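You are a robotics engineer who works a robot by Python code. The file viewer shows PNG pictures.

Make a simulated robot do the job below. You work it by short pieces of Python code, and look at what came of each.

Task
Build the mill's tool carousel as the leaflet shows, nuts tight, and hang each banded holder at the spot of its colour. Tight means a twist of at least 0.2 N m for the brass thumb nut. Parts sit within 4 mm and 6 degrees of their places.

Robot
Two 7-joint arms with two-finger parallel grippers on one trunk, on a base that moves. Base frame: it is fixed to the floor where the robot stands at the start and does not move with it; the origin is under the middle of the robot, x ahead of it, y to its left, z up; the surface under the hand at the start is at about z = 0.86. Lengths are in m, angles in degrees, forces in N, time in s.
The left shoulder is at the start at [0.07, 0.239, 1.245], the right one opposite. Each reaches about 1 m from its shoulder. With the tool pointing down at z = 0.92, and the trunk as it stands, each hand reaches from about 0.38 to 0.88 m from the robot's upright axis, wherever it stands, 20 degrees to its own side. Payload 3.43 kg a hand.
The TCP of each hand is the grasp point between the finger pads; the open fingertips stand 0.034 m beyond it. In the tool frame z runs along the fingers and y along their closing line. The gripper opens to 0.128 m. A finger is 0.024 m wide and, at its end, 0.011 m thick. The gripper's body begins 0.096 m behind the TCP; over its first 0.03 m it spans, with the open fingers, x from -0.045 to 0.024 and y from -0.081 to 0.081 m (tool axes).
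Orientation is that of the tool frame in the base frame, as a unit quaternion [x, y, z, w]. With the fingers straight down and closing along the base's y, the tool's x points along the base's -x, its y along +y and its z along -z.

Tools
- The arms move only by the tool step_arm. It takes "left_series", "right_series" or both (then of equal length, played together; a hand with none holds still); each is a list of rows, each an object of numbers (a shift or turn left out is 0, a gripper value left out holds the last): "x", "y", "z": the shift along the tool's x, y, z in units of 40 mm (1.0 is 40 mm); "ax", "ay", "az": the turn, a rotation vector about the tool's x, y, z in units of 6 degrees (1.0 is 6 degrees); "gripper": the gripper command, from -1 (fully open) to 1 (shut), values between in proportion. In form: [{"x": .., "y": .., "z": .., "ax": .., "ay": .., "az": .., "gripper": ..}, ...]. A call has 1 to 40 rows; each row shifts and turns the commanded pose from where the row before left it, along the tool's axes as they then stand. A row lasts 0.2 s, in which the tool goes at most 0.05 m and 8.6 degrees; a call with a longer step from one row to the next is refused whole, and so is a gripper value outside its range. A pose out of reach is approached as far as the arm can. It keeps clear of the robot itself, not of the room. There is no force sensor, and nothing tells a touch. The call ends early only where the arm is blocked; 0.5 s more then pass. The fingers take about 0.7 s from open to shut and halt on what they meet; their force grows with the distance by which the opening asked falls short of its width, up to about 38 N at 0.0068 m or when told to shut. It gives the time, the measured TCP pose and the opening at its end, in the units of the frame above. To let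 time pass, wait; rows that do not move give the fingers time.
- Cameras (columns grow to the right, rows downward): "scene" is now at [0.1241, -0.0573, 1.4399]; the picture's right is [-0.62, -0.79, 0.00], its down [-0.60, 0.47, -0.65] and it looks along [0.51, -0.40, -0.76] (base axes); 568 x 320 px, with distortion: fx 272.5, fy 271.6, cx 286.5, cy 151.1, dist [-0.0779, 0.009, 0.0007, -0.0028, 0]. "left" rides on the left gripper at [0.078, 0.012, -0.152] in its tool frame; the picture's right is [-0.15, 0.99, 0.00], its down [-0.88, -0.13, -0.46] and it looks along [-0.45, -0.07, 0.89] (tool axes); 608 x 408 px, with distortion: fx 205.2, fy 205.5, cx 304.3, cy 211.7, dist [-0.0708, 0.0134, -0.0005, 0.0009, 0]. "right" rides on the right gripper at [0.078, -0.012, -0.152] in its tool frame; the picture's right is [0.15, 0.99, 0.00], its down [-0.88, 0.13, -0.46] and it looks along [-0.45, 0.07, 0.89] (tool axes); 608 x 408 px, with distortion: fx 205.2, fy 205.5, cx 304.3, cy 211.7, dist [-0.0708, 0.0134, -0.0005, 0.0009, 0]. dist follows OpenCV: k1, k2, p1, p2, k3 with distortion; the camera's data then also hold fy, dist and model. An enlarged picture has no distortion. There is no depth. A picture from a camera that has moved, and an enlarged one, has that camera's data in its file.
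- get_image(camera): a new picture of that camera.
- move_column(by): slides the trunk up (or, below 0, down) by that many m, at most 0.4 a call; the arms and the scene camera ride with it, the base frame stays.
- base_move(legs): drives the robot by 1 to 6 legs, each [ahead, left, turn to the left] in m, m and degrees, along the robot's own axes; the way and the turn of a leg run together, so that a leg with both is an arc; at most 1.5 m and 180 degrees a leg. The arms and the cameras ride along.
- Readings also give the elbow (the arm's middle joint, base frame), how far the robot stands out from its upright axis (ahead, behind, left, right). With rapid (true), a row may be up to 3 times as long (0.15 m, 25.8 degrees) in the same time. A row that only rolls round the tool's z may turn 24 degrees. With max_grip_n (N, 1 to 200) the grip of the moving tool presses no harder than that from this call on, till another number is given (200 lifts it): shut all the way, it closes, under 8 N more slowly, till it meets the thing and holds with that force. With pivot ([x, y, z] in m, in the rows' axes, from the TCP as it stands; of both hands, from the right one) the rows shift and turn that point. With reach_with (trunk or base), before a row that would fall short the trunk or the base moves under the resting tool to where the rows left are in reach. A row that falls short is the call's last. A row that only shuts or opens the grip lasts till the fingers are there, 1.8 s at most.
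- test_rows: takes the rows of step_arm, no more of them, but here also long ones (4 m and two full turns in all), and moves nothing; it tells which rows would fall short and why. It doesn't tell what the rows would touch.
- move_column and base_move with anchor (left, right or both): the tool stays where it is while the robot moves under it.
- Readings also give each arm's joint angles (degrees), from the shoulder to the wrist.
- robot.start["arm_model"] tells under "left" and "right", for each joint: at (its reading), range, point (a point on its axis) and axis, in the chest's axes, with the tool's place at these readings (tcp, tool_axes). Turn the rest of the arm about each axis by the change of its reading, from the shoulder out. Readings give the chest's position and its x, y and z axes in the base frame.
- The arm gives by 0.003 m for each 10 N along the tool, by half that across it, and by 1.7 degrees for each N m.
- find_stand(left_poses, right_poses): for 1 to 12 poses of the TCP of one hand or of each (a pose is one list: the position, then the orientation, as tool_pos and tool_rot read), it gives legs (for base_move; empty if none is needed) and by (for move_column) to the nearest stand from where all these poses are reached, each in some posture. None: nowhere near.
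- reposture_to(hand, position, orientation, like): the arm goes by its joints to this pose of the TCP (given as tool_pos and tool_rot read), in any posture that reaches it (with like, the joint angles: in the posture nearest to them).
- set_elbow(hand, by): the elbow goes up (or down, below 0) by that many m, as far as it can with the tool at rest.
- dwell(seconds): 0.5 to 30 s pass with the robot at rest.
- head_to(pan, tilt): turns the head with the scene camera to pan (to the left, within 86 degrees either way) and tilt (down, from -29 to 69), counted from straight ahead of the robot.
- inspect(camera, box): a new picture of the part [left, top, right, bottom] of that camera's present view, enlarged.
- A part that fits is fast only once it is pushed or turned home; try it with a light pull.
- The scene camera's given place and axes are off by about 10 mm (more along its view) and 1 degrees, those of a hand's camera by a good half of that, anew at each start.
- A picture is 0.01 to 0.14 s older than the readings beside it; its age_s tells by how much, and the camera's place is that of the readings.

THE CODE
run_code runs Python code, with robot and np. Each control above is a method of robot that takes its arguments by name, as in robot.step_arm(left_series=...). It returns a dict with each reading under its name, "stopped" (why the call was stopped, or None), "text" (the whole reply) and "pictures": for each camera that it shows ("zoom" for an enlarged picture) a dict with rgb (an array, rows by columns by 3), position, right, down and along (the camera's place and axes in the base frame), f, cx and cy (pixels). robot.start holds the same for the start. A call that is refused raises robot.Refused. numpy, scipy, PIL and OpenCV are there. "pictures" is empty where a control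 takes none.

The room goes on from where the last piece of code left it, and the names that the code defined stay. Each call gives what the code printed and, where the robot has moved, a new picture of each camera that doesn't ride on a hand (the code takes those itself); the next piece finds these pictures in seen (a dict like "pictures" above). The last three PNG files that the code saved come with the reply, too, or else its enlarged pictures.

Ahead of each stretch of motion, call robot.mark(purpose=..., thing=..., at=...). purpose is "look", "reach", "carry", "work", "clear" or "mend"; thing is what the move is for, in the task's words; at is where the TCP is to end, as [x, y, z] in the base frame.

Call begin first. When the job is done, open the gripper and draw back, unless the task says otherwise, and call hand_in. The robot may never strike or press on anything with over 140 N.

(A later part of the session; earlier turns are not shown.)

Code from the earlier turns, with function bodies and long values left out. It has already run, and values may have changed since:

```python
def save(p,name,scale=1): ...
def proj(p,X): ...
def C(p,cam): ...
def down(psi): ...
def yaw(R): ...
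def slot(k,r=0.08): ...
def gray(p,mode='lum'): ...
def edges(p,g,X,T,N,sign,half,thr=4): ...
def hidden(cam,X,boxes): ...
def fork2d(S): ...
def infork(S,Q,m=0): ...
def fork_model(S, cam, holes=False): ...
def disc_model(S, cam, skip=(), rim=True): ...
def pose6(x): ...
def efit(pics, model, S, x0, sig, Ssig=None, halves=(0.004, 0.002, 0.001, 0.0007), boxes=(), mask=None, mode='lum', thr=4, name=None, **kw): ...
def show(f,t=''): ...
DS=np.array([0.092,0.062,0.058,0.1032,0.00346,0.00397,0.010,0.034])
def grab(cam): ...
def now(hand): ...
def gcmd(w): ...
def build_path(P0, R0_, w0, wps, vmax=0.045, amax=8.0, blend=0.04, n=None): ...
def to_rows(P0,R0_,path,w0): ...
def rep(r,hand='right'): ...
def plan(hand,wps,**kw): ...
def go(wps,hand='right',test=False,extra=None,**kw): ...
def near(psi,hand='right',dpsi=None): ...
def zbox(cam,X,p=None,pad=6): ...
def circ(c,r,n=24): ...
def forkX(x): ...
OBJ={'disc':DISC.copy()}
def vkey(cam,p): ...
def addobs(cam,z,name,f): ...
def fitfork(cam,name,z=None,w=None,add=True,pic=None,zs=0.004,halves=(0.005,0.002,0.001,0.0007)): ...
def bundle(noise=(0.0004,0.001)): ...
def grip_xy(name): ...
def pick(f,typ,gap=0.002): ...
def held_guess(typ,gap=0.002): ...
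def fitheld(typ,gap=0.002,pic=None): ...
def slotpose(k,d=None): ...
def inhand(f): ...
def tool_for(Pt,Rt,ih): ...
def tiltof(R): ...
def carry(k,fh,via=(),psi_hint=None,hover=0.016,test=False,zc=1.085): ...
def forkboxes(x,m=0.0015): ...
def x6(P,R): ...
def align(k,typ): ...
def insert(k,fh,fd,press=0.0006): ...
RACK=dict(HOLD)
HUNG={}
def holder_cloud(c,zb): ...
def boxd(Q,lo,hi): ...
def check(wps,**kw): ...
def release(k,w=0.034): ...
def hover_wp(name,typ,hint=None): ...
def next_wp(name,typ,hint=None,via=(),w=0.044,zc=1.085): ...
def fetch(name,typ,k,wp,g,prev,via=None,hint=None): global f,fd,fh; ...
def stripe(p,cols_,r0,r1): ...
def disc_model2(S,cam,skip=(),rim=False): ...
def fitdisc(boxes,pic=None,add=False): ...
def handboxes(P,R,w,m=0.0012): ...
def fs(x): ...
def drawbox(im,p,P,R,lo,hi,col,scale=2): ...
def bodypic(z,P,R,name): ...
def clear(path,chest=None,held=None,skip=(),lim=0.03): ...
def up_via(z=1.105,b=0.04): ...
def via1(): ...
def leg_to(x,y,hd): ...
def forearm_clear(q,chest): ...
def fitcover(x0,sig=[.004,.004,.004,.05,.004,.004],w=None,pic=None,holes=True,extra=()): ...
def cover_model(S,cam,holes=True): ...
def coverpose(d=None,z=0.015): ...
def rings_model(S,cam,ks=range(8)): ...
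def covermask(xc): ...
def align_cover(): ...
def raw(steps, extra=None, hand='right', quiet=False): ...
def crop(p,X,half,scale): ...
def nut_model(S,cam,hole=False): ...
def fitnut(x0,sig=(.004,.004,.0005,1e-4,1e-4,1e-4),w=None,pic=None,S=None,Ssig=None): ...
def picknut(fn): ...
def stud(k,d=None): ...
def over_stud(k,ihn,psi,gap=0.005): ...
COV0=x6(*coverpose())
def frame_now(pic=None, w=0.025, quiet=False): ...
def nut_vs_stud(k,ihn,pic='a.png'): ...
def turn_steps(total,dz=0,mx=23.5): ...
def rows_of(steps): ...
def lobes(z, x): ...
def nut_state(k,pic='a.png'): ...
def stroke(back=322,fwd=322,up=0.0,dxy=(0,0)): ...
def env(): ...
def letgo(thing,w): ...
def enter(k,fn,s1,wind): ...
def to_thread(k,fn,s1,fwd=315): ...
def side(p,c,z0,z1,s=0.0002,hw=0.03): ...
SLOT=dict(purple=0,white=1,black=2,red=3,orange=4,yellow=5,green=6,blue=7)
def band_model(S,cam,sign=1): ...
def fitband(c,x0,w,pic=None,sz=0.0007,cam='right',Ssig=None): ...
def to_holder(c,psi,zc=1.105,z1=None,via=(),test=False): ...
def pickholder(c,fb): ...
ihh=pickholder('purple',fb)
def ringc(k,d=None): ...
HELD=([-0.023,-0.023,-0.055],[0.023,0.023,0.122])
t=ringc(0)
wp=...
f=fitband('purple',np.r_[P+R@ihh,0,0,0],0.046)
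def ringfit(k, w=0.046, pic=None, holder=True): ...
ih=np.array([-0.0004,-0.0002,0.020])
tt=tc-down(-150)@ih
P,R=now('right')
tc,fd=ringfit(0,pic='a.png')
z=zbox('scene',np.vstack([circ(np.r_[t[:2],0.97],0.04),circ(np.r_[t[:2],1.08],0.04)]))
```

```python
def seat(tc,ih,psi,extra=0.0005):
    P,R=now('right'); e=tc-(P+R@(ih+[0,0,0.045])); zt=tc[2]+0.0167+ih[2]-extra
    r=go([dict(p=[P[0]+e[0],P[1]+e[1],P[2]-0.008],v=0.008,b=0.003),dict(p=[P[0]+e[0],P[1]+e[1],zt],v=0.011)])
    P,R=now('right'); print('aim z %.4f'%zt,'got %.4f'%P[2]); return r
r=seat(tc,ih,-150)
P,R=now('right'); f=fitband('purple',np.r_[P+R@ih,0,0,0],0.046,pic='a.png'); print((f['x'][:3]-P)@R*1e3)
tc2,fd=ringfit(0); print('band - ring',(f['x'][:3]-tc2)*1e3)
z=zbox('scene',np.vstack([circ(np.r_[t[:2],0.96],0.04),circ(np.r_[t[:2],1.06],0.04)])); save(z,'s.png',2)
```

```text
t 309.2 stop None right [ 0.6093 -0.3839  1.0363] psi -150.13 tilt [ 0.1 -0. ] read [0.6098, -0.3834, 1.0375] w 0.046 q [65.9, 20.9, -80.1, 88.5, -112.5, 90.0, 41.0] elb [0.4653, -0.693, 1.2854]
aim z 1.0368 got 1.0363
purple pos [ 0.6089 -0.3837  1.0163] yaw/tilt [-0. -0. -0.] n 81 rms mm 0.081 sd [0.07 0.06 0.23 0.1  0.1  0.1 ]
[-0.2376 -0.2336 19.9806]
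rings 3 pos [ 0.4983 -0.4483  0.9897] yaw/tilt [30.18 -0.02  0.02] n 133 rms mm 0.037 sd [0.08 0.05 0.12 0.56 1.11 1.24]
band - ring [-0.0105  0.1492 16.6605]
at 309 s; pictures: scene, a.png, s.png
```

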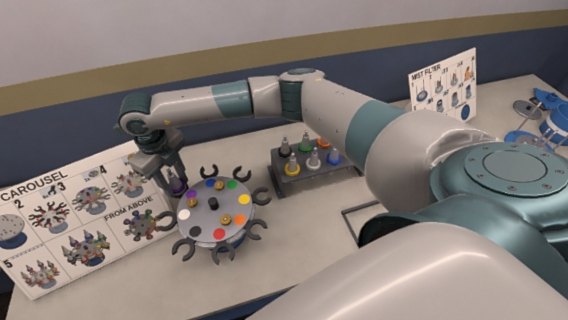

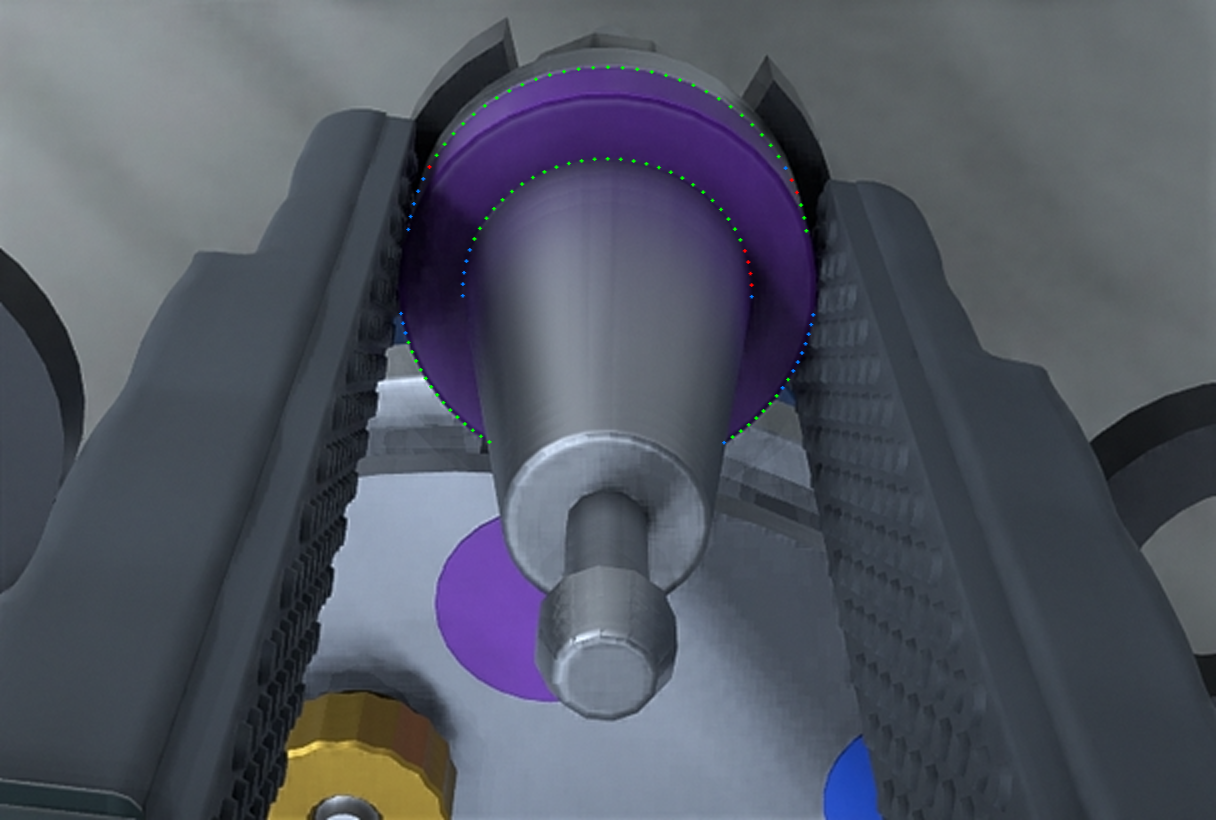

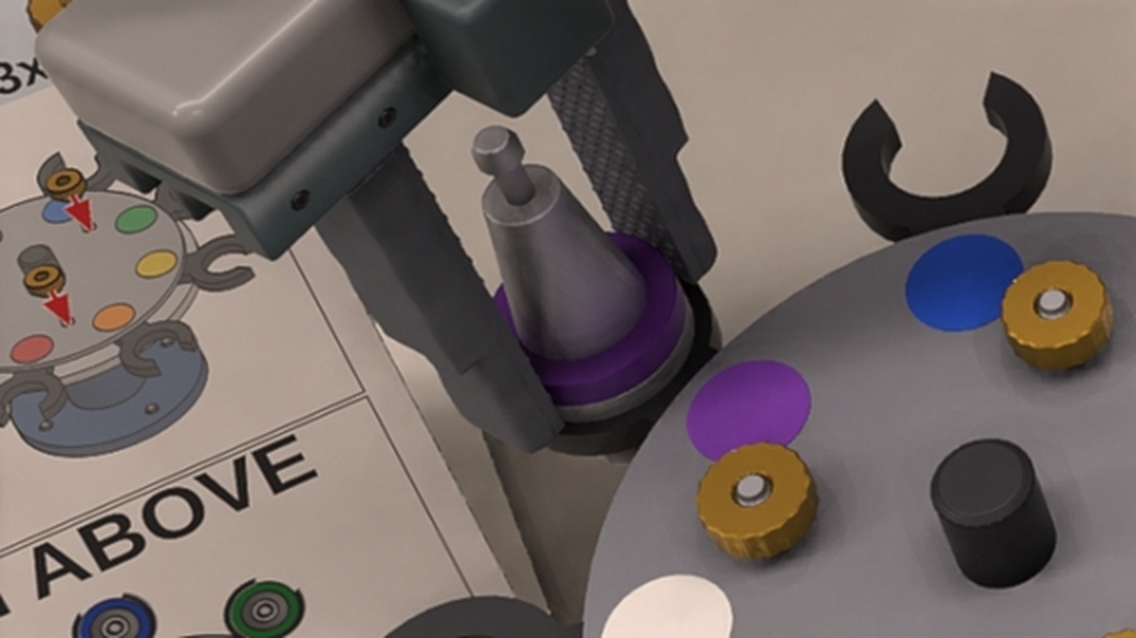

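```python
letgo('purple holder',0.056); HUNG['purple']=ringc(0)[:2]
P,R=now('right'); f=fitband('purple',np.r_[P+R@ih,0,0,0],0.056); print('band - ring',(f['x'][:3]-tc2)*1e3)
wp=to_holder('white',-105,zc=1.115,z1=1.155,test=True); rows,_=plan('right',wp); print(len(rows),robot.test_rows(right_series=rows)['text'])
```

```text
width 0.0556
purple pos [ 0.6102 -0.3836  1.0173] yaw/tilt [-0. -0.  0.] n 97 rms mm 0.064 sd [0.06 0.06 0.2  0.1  0.1  0.1 ]
band - ring [ 1.2534  0.2821 17.6302]
shoulder-wrist 0.464..0.598 {('finger', 'hung_purple'): (5, (0.61, -0.382, 1.051)), ('finger', 'rack_white'): (15, (0.502, -0.775, 1.02)), ('finger', 'forks'): (17, (0.61, -0.382, 1.051))}
17 every row is in reach
at 310 s; pictures: scene, 1257_zoom.png
```

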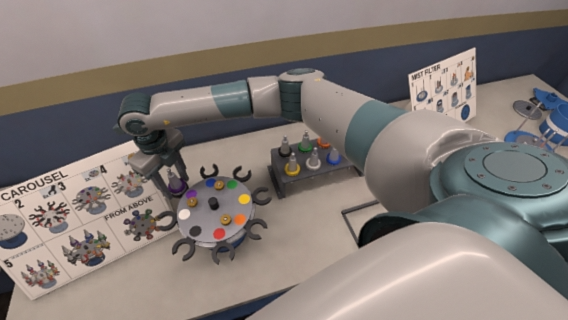

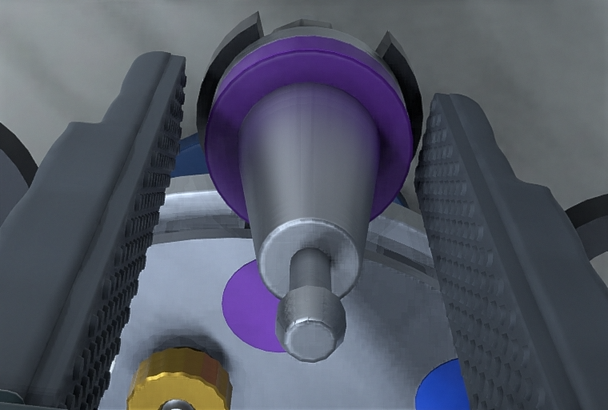

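```python
fb=to_holder('white',-105,zc=1.115,z1=1.155)
```

```text
shoulder-wrist 0.464..0.598 {('finger', 'hung_purple'): (5, (0.61, -0.382, 1.051)), ('finger', 'rack_white'): (15, (0.502, -0.775, 1.02)), ('finger', 'forks'): (17, (0.61, -0.382, 1.051))}
t 314.3 stop None right [ 0.5012 -0.7776  1.0191] psi -104.83 tilt [-0.2  0.1] read [0.5023, -0.7759, 1.0194] w 0.0556 q [56.7, 71.7, -79.9, 111.4, -108.0, 73.6, -28.6] elb [0.2548, -0.9874, 1.3597]
white pos [ 0.5003 -0.7751  0.9669] yaw/tilt [-0.  0.  0.] n 108 rms mm 0.067 sd [0.03 0.07 0.22 0.1  0.1  0.1 ]
at 314 s; pictures: scene, a.png
```

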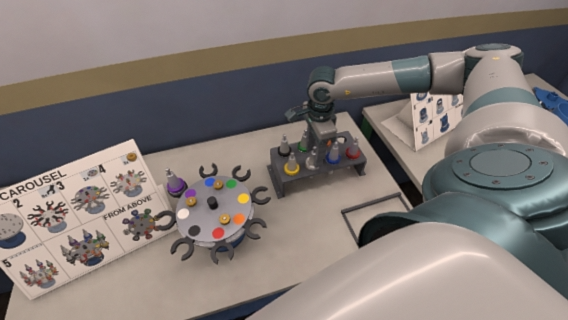

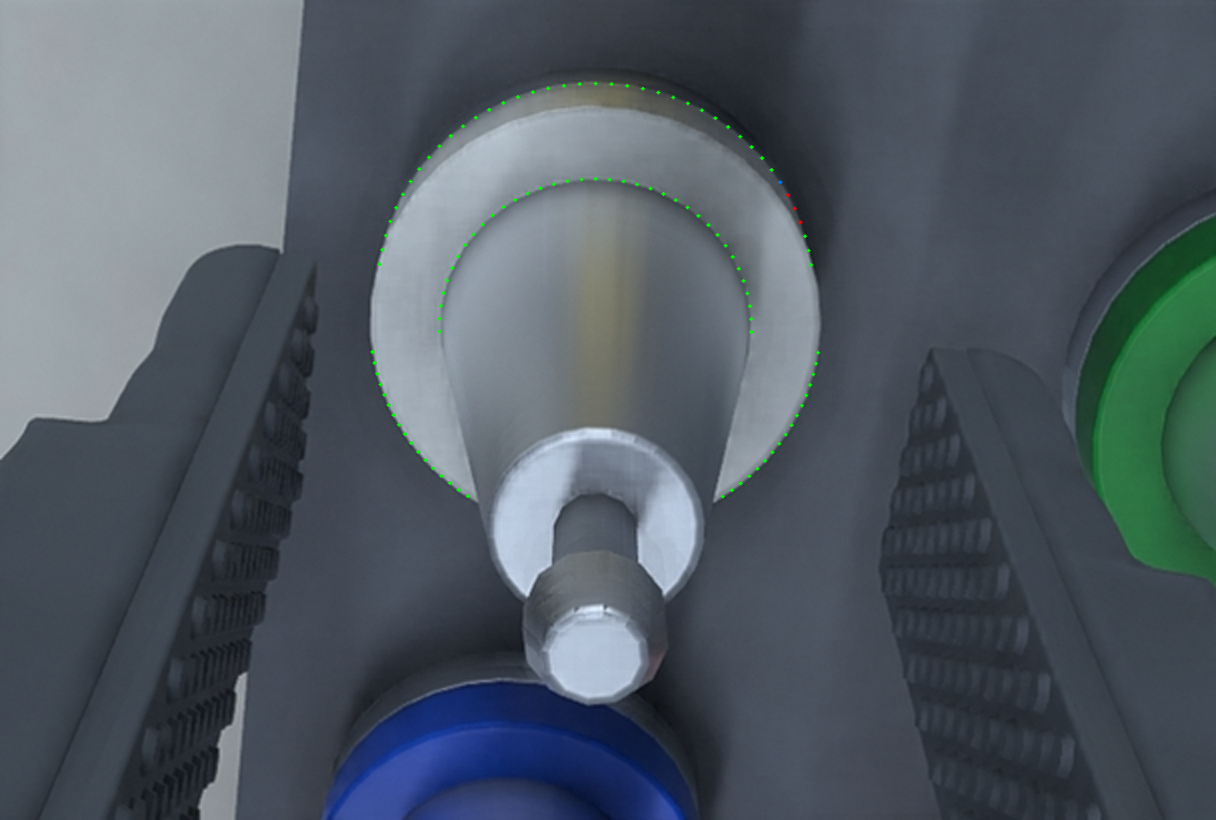

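```python
ih=pickholder('white',fb)
def carry_wp(c,psi,via=(),zc=1.18,zh=1.128):
    P,R=now('right'); t=ringc(SLOT[c]); t=t-down(psi)@ih
    wp=[dict(dp=[0,0,0.045],v=0.018,b=0.004),dict(p=[P[0],P[1],zc+0.008],v=0.04,b=0.02)]+list(via)+[dict(p=[t[0],t[1],zc],psi=psi,tilt=[0,0,0],b=0.025),dict(p=[t[0],t[1],zh],v=0.03)]
    RACK.pop(c,None); check(wp,held=HELD); return wp
wp=carry_wp('white',-105)
```

```text
t 316.6 stop None right [ 0.5012 -0.7745  0.987 ] psi -104.86 tilt [-0.12  0.15] read [0.502, -0.773, 0.9867] w 0.0457 q [55.1, 69.9, -82.6, 108.8, -110.3, 69.8, -28.1] elb [0.2626, -0.982, 1.3515]
white pos [ 0.5008 -0.775   0.9678] yaw/tilt [-0.  0.  0.] n 84 rms mm 0.092 sd [0.04 0.09 0.22 0.1  0.1  0.1 ]
band top in tool [-0.6684 -0.2767 19.2297]
shoulder-wrist 0.436..0.540 {('held', 'rack'): (0, (0.501, -0.774, 0.994)), ('held', 'forks'): (6, (0.532, -0.324, 1.128)), ('finger', 'rack'): (11, (0.501, -0.774, 0.994)), ('held', 'disc'): (16, (0.532, -0.324, 1.128)), ('held', 'rack_yellow'): (24, (0.501, -0.774, 0.994)), ('held', 'knob'): (25, (0.525, -0.425, 1.182)), ('held', 'rack_blue'): (25, (0.501, -0.774, 0.994))}
20 rows: every row is in reach
at 317 s; pictures: scene, a.png
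```

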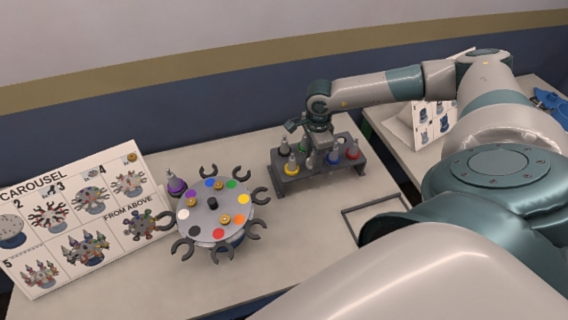

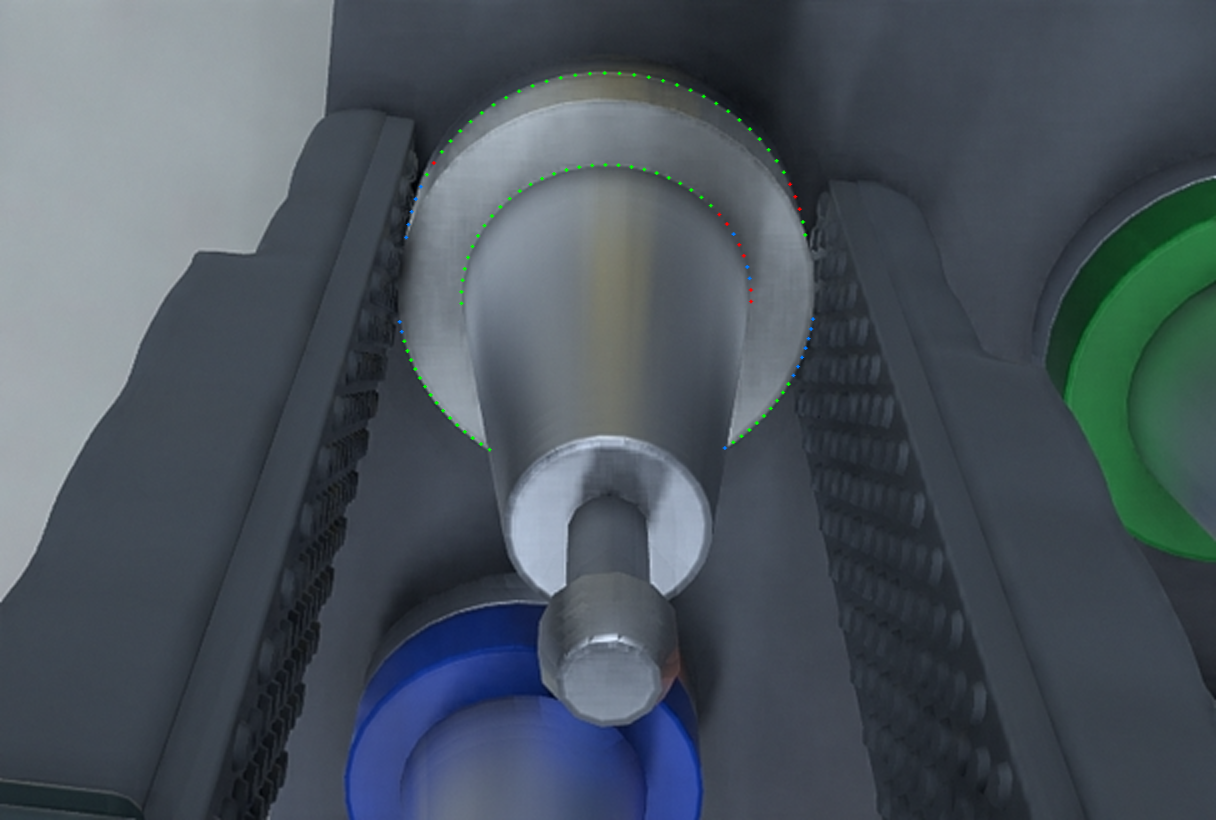

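```python
def carry(c,wp):
    t=ringc(SLOT[c]); robot.mark(purpose='carry',thing=c+' holder',at=[t[0],t[1],1.036])
    r=go(wp); assert not r['stopped'] and r['right_gripper_width']>0.043
    P,R=now('right'); tc,fd=ringfit(SLOT[c]); print('err mm',(tc-(P+R@(ih+[0,0,0.05])))*1e3)
    save(grab('right'),'r.png',2)
    z=zbox('scene',np.vstack([circ(np.r_[t[:2],0.99],0.05),circ(np.r_[t[:2],P[2]+0.03],0.05)])); save(z,'s.png',2)
    return tc
tc=carry('white',wp)
```

```text
t 321.9 stop None right [ 0.5328 -0.3226  1.1277] psi -104.82 tilt [-0.15  0.04] read [0.5324, -0.3222, 1.1267] w 0.0457 q [73.5, 16.5, -81.4, 102.3, -105.0, 96.8, 13.8] elb [0.4872, -0.6592, 1.3365]
rings 4 pos [ 0.4994 -0.4487  0.9915] yaw/tilt [30.21 -0.16 -0.27] n 278 rms mm 0.098 sd [0.06 0.06 0.15 0.39 0.94 0.89]
err mm [ -0.5112  -1.7421 -57.1529]
at 322 s; pictures: scene, r.png, s.png
```

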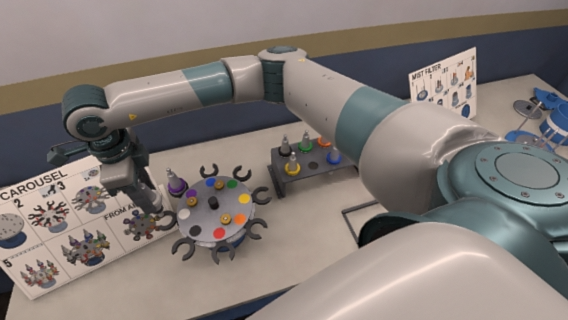

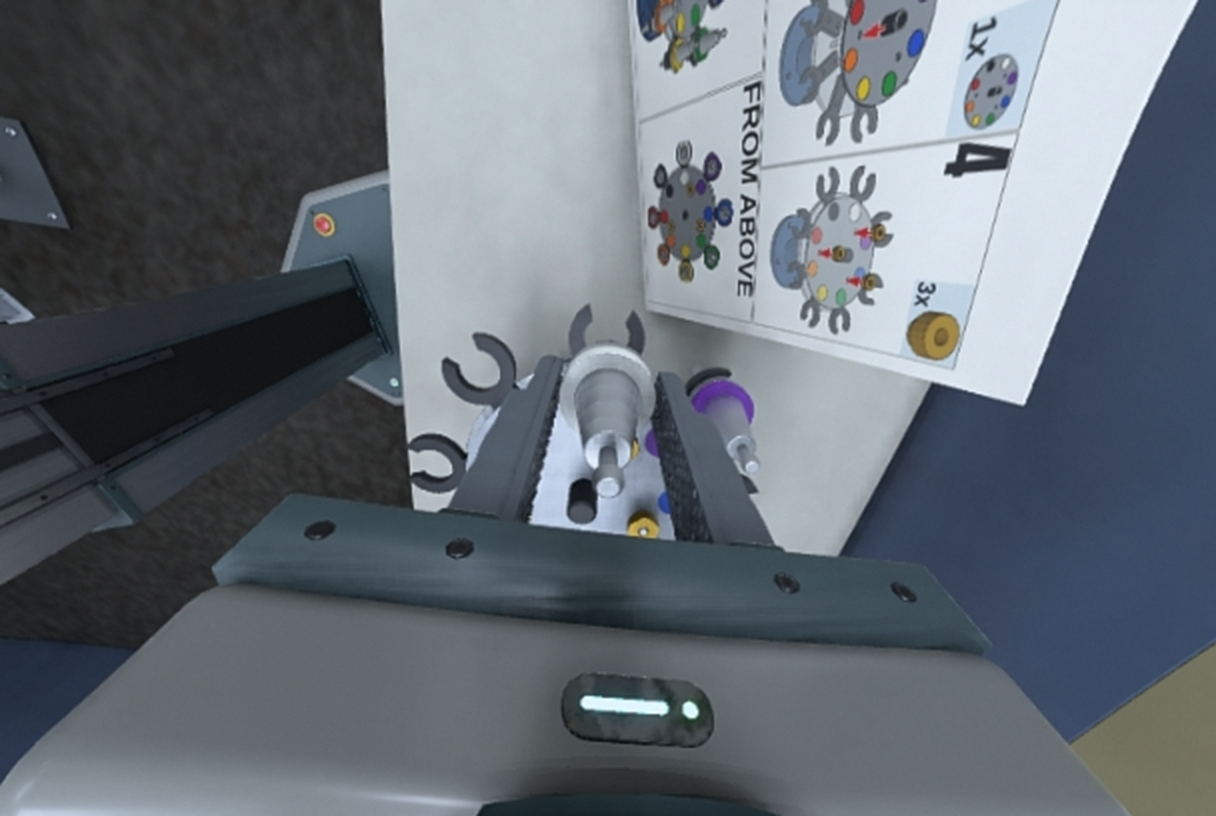

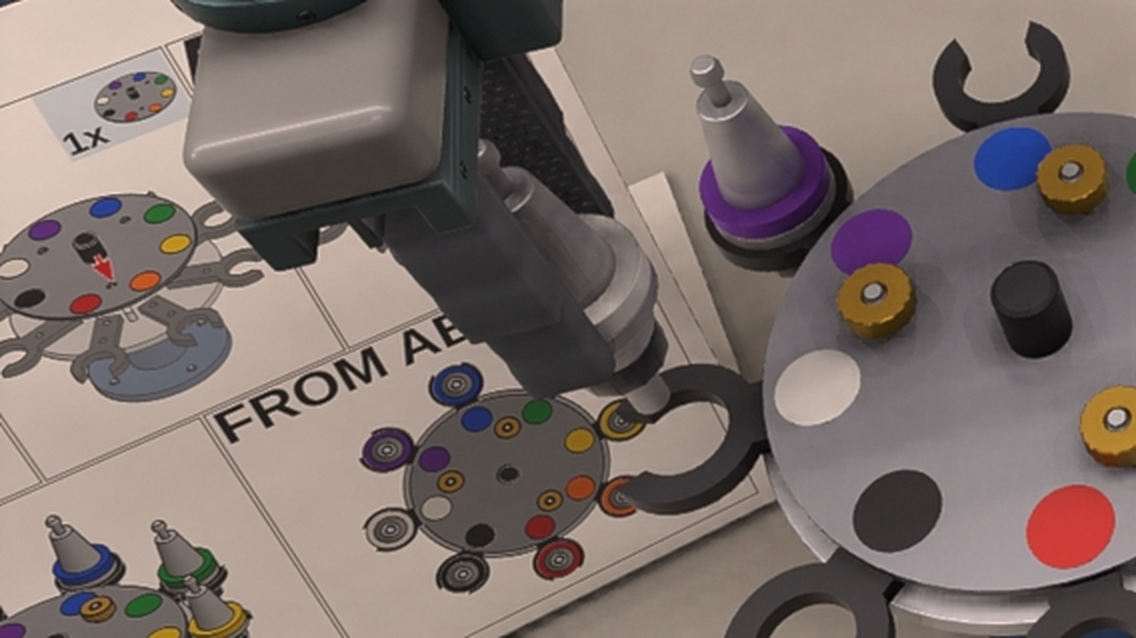

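```python
def lower(c,tc,psi):
    tt=tc-down(psi)@ih
    r=go([dict(p=[tt[0],tt[1],tc[2]+0.079],psi=psi,tilt=[0,0,0],v=0.025)]); assert not r['stopped']
    P,R=now('right'); tc,fd=ringfit(SLOT[c]); e=tc-(P+R@(ih+[0,0,0.05])); print('err mm',e*1e3)
    assert np.hypot(*e[:2])<0.004 and fd['n']>60; return tc
def verify(c,w=0.046):
    t=ringc(SLOT[c]); P,R=now('right'); f=fitband(c,np.r_[P+R@ih,0,0,0],w,pic='a.png'); print('in hand',(f['x'][:3]-P)@R*1e3)
    tc2,fd=ringfit(SLOT[c],w=w); d=f['x'][:3]-tc2; print('band - ring',d*1e3)
    z=zbox('scene',np.vstack([circ(np.r_[t[:2],0.96],0.04),circ(np.r_[t[:2],1.06],0.04)])); save(z,'s.png',2); return d
tc=lower('white',tc,-105); r=seat(tc,ih,-105); d=verify('white')
```

```text
t 323.2 stop None right [ 0.5315 -0.3253  1.0798] psi -104.87 tilt [ 0.08 -0.03] read [0.5315, -0.3249, 1.0803] w 0.0457 q [70.1, 16.8, -83.9, 100.5, -108.9, 93.5, 12.2] elb [0.4813, -0.6617, 1.306]
rings 4 pos [ 0.4981 -0.4479  0.99  ] yaw/tilt [30.11  0.04 -0.02] n 169 rms mm 0.094 sd [0.1  0.09 0.2  0.59 1.28 1.15]
err mm [ -0.0353   1.6799 -10.4596]
t 324.8 stop None right [ 0.5312 -0.3232  1.037 ] psi -105.00 tilt [0.02 0.03] read [0.5329, -0.3227, 1.036] w 0.0457 q [67.1, 16.4, -86.0, 97.9, -112.3, 90.2, 10.8] elb [0.474, -0.6609, 1.2864]
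aim z 1.0356 got 1.0370
white pos [ 0.5307 -0.3238  1.0176] yaw/tilt [-0.  0.  0.] n 93 rms mm 0.107 sd [0.04 0.09 0.25 0.1  0.1  0.1 ]
in hand [-0.7097 -0.2794 19.3997]
rings 2 pos [ 0.4979 -0.4474  0.9902] yaw/tilt [29.99  0.    0.  ] n 91 rms mm 0.040 sd [0.19 0.15 0.29 1.03 1.74 1.61]
band - ring [-0.296  -0.0054 17.3743]
at 325 s; pictures: scene, a.png, s.png
```

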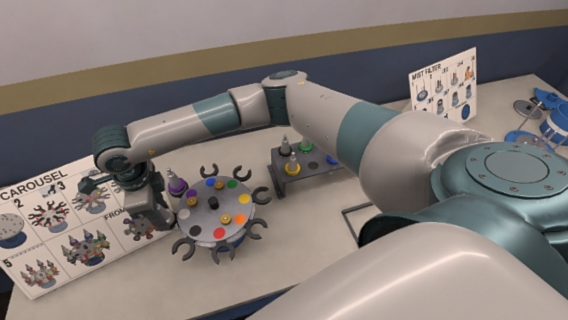

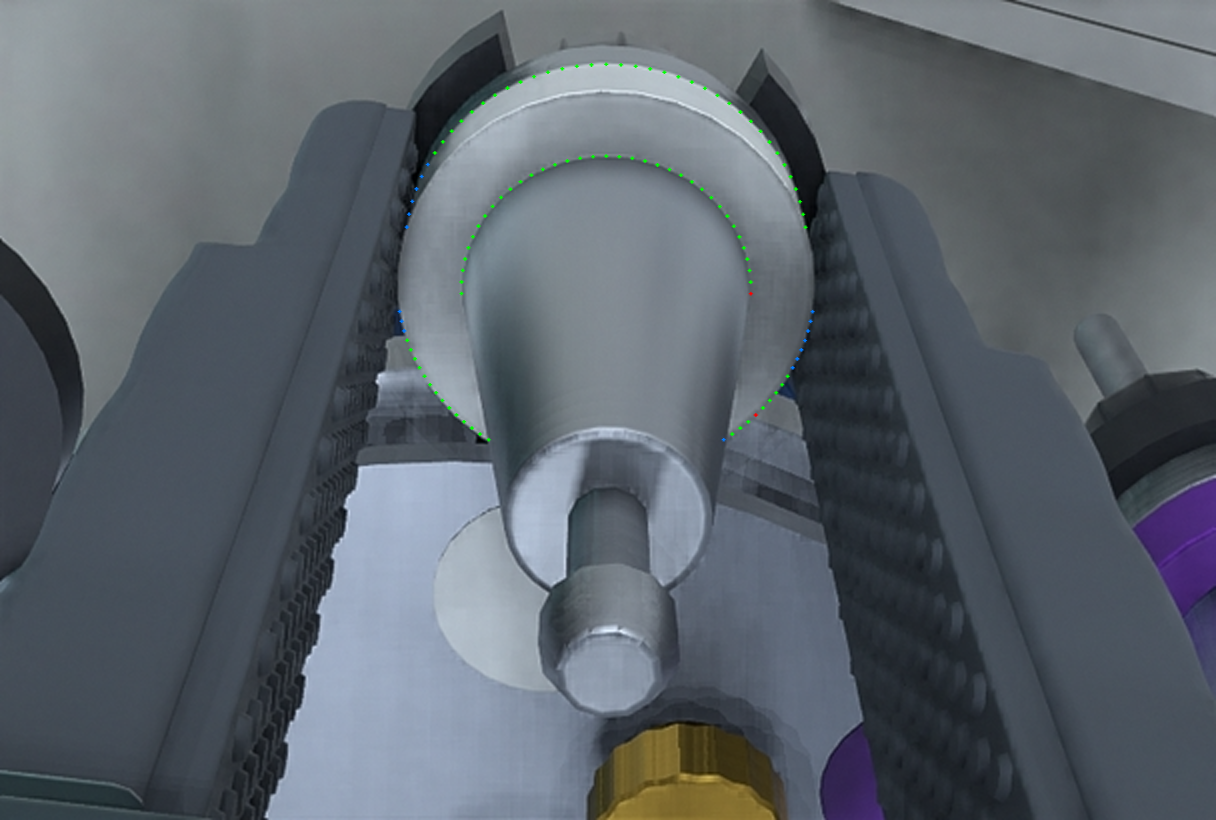

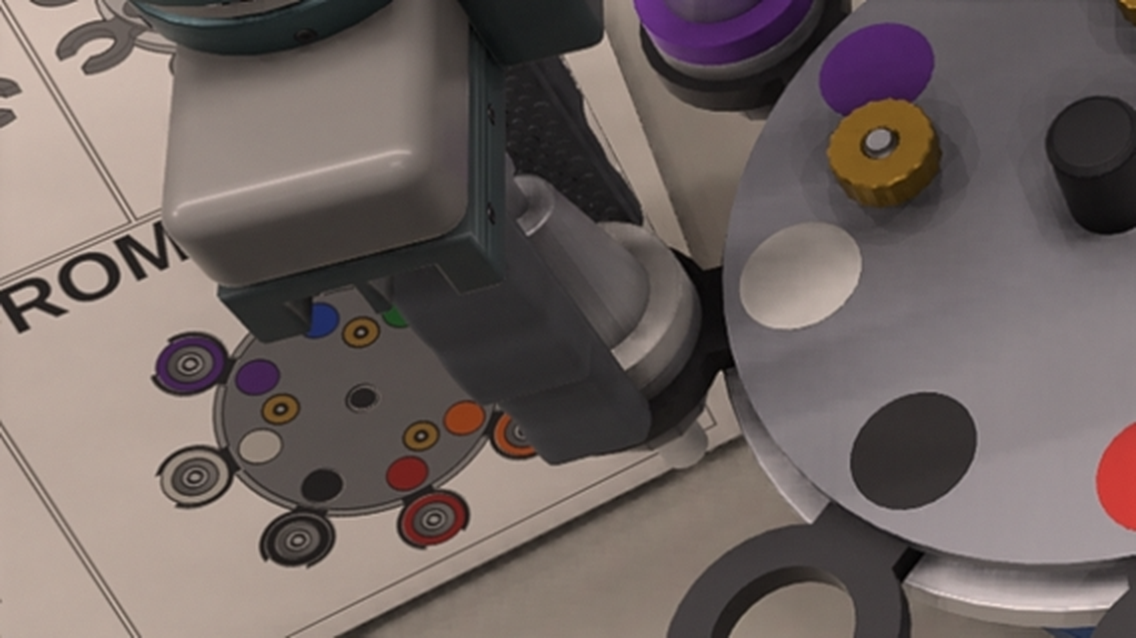

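```python
letgo('white holder',0.056); HUNG['white']=ringc(1)[:2]
RACK['black']=np.array([0.5925,-0.7265])
wp=to_holder('black',-60,zc=1.115,z1=1.155,test=True); rows,_=plan('right',wp); tx=robot.test_rows(right_series=rows)['text']; print(len(rows),tx)
assert 'every row' in tx
fb=to_holder('black',-60,zc=1.115,z1=1.155)
```

```text
width 0.0552
shoulder-wrist 0.495..0.563 {('finger', 'hung_white'): (6, (0.531, -0.325, 1.049)), ('finger', 'rack_black'): (15, (0.592, -0.726, 1.02)), ('finger', 'forks'): (16, (0.531, -0.325, 1.049))}
17 every row is in reach
shoulder-wrist 0.495..0.563 {('finger', 'hung_white'): (6, (0.531, -0.325, 1.049)), ('finger', 'rack_black'): (15, (0.592, -0.726, 1.02)), ('finger', 'forks'): (16, (0.531, -0.325, 1.049))}
t 329.9 stop None right [ 0.5913 -0.7257  1.019 ] psi -60.20 tilt [ 0.12 -0.1 ] read [0.59, -0.7255, 1.0188] w 0.0552 q [63.4, 58.8, -82.2, 97.6, -105.8, 77.0, -74.9] elb [0.3312, -0.9347, 1.3441]
black pos [ 0.5929 -0.7268  0.9664] yaw/tilt [ 0. -0. -0.] n 105 rms mm 0.073 sd [0.05 0.06 0.22 0.1  0.1  0.1 ]
at 330 s; pictures: scene, a.png
```

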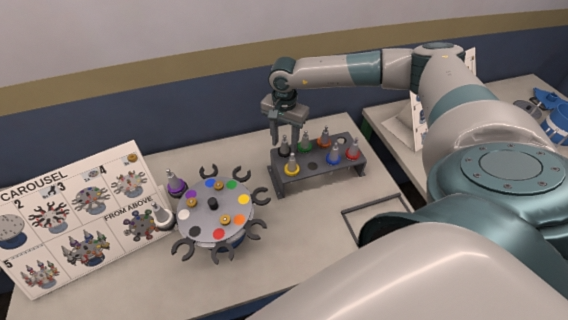

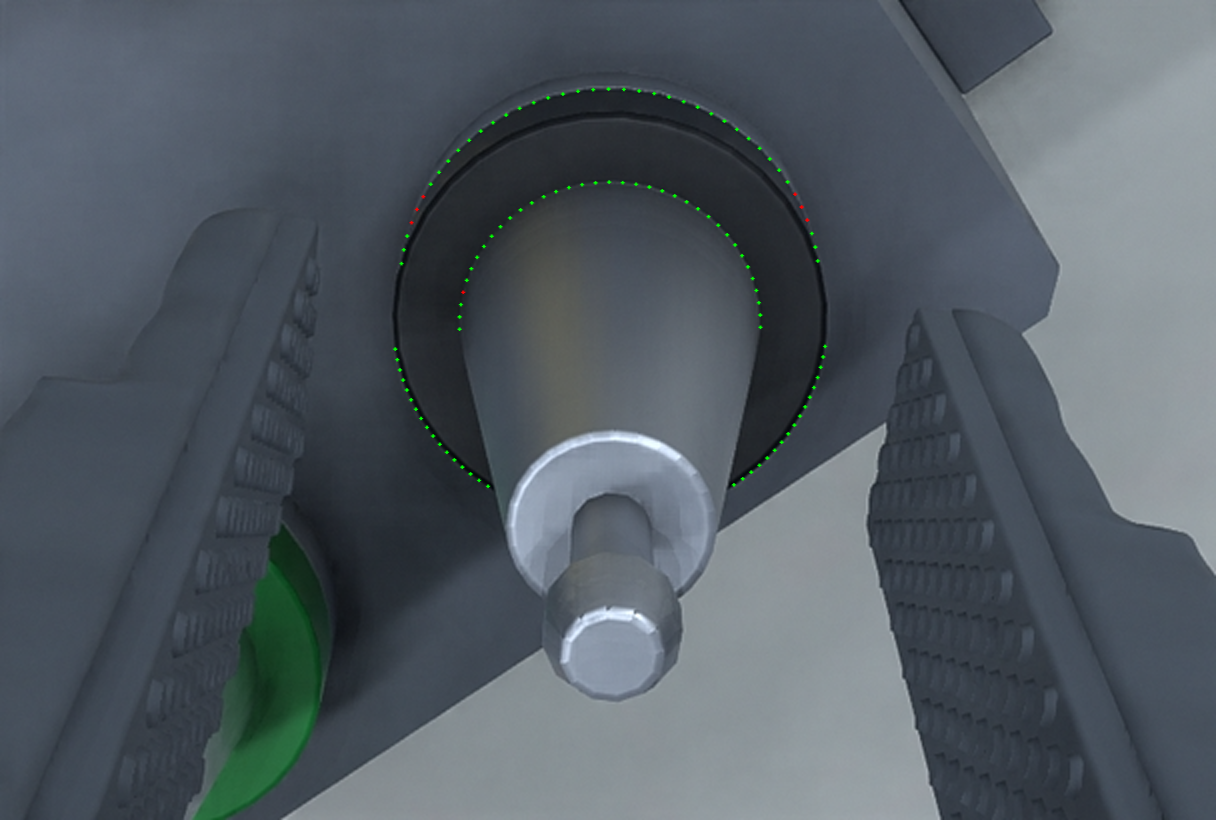

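```python
ih=pickholder('black',fb)
wp=carry_wp('black',-60,zh=1.122)
```

```text
t 332.2 stop None right [ 0.5937 -0.7266  0.9862] psi -60.20 tilt [0.09 0.03] read [0.5932, -0.7251, 0.9868] w 0.0458 q [60.8, 57.2, -82.9, 94.5, -107.4, 73.9, -75.8] elb [0.3373, -0.9265, 1.3253]
black pos [ 0.5934 -0.7267  0.9669] yaw/tilt [-0. -0.  0.] n 88 rms mm 0.076 sd [0.06 0.07 0.22 0.1  0.1  0.1 ]
band top in tool [ 0.0225 -0.2436 19.3308]
shoulder-wrist 0.432..0.575 {('held', 'rack'): (0, (0.594, -0.727, 0.993)), ('held', 'forks'): (0, (0.434, -0.337, 1.122)), ('held', 'disc'): (10, (0.434, -0.337, 1.122)), ('finger', 'rack'): (10, (0.594, -0.727, 0.993)), ('held', 'rack_green'): (16, (0.594, -0.727, 0.993)), ('held', 'rack_yellow'): (23, (0.594, -0.727, 0.993)), ('finger', 'rack_green'): (24, (0.594, -0.727, 0.993)), ('held', 'knob'): (25, (0.471, -0.428, 1.182))}
19 rows: every row is in reach
at 332 s; pictures: scene, a.png
```

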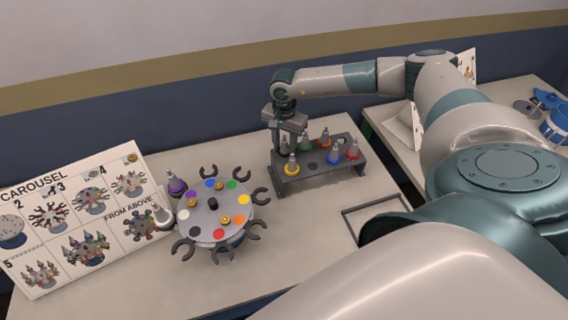

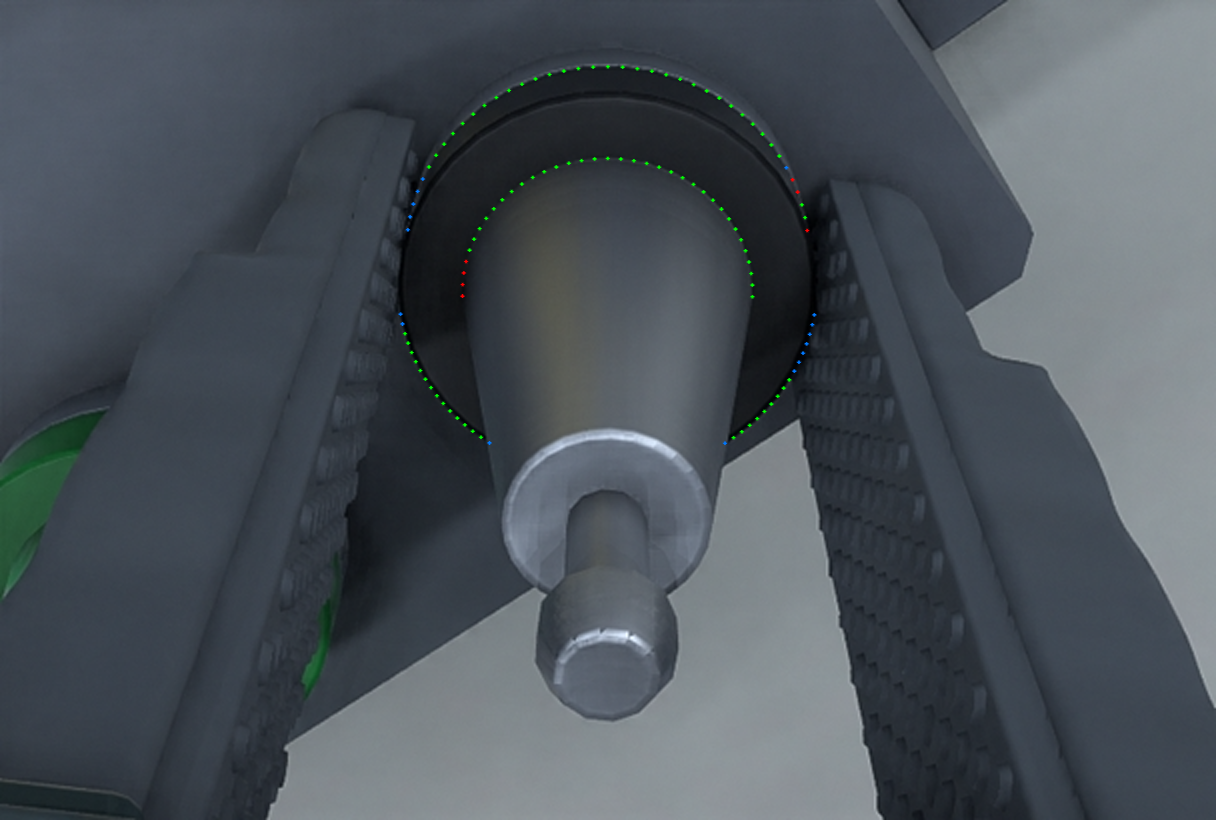

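```python
def carry_wp(c,psi,via=(),zc=1.18,zh=1.082):
    P,R=now('right'); t=ringc(SLOT[c]); t=t-down(psi)@ih
    wp=[dict(dp=[0,0,0.045],v=0.018,b=0.004),dict(p=[P[0],P[1],zc+0.008],v=0.04,b=0.02)]+list(via)+[dict(p=[t[0],t[1],zc],psi=psi,tilt=[0,0,0],b=0.025),dict(p=[t[0],t[1],1.125],v=0.022,b=0.004),dict(p=[t[0],t[1],zh],v=0.018)]
    RACK.pop(c,None); check(wp,held=HELD); return wp
wp=carry_wp('black',-60)
tc=carry('black',wp)
```

```text
shoulder-wrist 0.432..0.575 {('held', 'rack'): (0, (0.594, -0.727, 0.993)), ('held', 'forks'): (0, (0.434, -0.337, 1.121)), ('held', 'disc'): (1, (0.434, -0.337, 1.109)), ('finger', 'rack'): (10, (0.594, -0.727, 0.993)), ('held', 'rack_green'): (16, (0.594, -0.727, 0.993)), ('held', 'rack_yellow'): (23, (0.594, -0.727, 0.993)), ('finger', 'rack_green'): (24, (0.594, -0.727, 0.993)), ('held', 'knob'): (25, (0.473, -0.432, 1.182))}
22 rows: every row is in reach
t 337.1 stop None right [ 0.4343 -0.338   1.0834] psi -60.12 tilt [ 0.17 -0.07] read [0.4331, -0.3363, 1.083] w 0.0458 q [70.4, 18.3, -89.3, 117.5, -109.1, 93.7, -16.2] elb [0.4786, -0.6714, 1.3124]
rings 4 pos [ 0.4994 -0.4483  0.9909] yaw/tilt [30.28 -0.54 -0.21] n 173 rms mm 0.098 sd [0.03 0.14 0.19 0.56 0.92 1.39]
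err mm [  0.8156   0.6607 -14.3487]
at 337 s; pictures: scene, r.png, s.png
```

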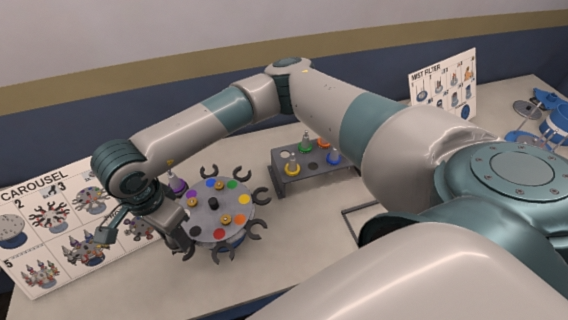

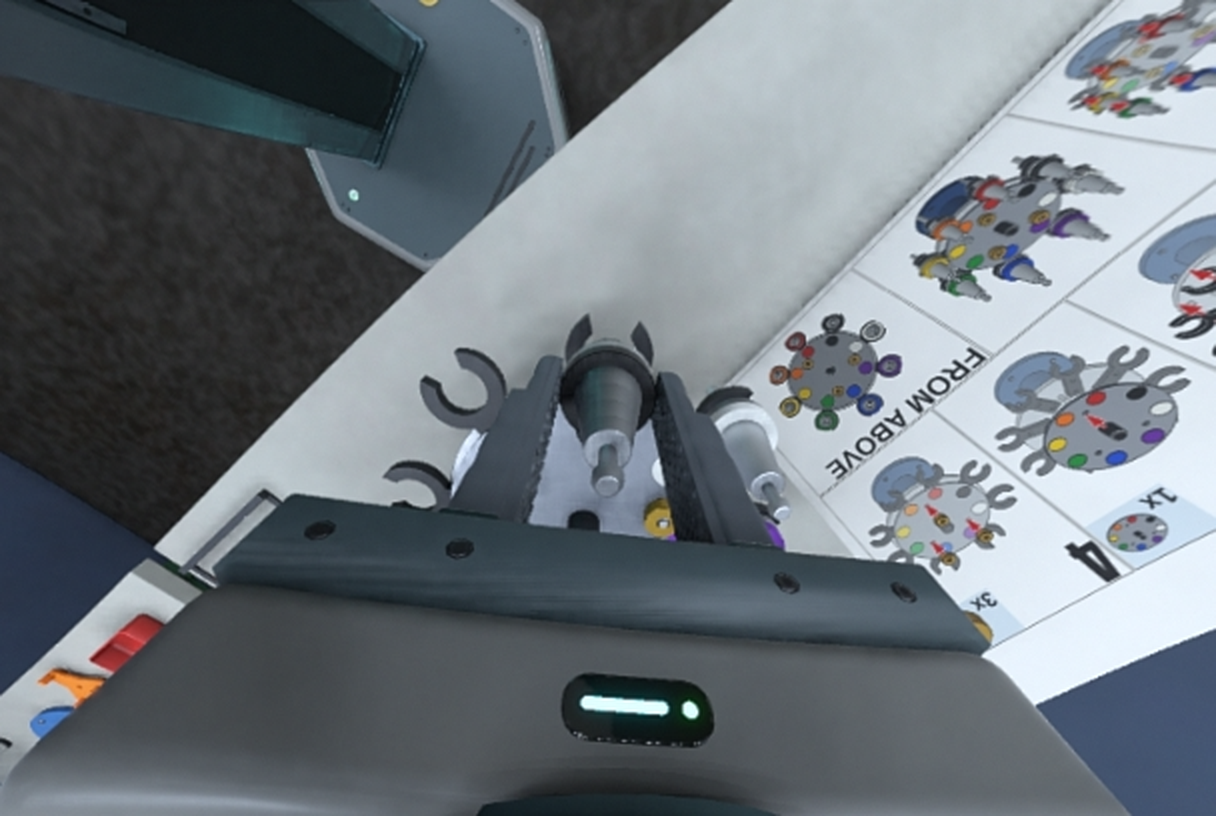

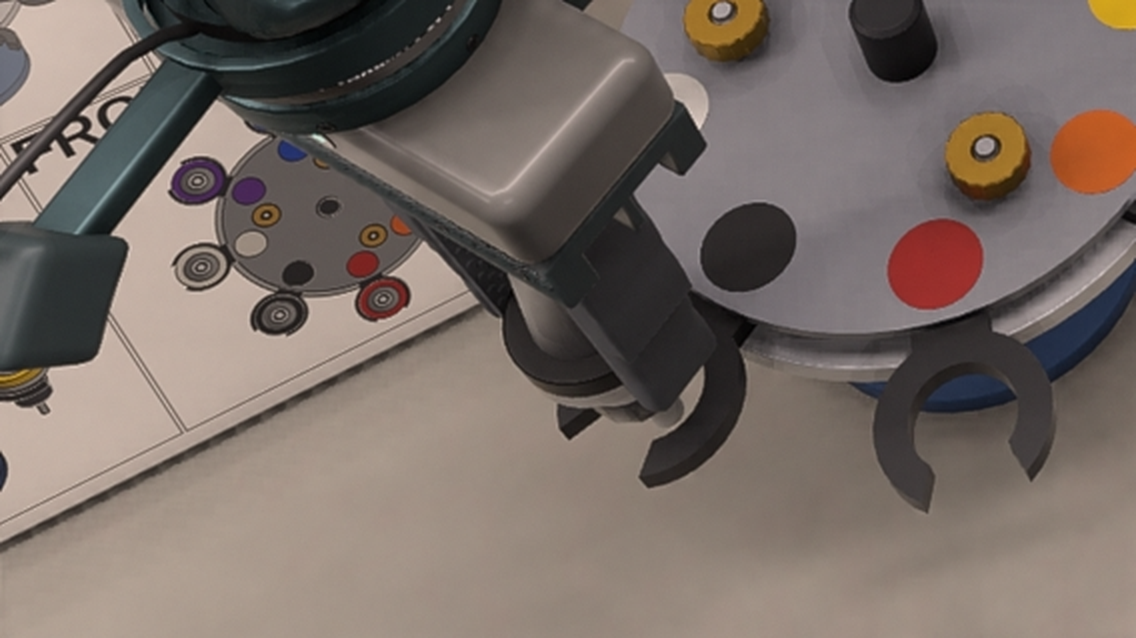

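```python
def seat(tc,ih,psi,extra=0.0005):
    P,R=now('right'); e=tc-(P+R@(ih+[0,0,0.045])); zt=tc[2]+0.0167+ih[2]-extra
    assert np.hypot(*e[:2])<0.005
    rows,path=plan('right',[dict(p=[P[0]+e[0],P[1]+e[1],P[2]-0.007],v=0.008,b=0.003),dict(p=[P[0]+e[0],P[1]+e[1],zt],v=0.011)],)
    # keep the shifts relative to the pose used for the measurement
    r=robot.step_arm(right_series=rows); rep(r); 
    P,R=now('right'); print('aim z %.4f'%zt,'got %.4f'%P[2]); return r
r=seat(tc,ih,-60); d=verify('black')
```

```text
t 338.8 stop None right [ 0.4341 -0.336   1.0355] psi -60.26 tilt [ 0.1  -0.05] read [0.434, -0.3358, 1.0357] w 0.0458 q [66.8, 18.3, -92.2, 114.4, -114.1, 90.6, -18.1] elb [0.4716, -0.6732, 1.2848]
aim z 1.0352 got 1.0355
black pos [ 0.4338 -0.3361  1.0163] yaw/tilt [ 0. -0. -0.] n 89 rms mm 0.081 sd [0.06 0.07 0.22 0.1  0.1  0.1 ]
in hand [ 0.0416 -0.257  19.2721]
rings 2 pos [ 0.4983 -0.4471  0.9891] yaw/tilt [30.13 -0.07 -0.  ] n 94 rms mm 0.055 sd [0.06 0.23 0.25 1.11 1.56 1.62]
band - ring [-0.1813  0.2539 17.2974]
at 339 s; pictures: scene, a.png, s.png
```

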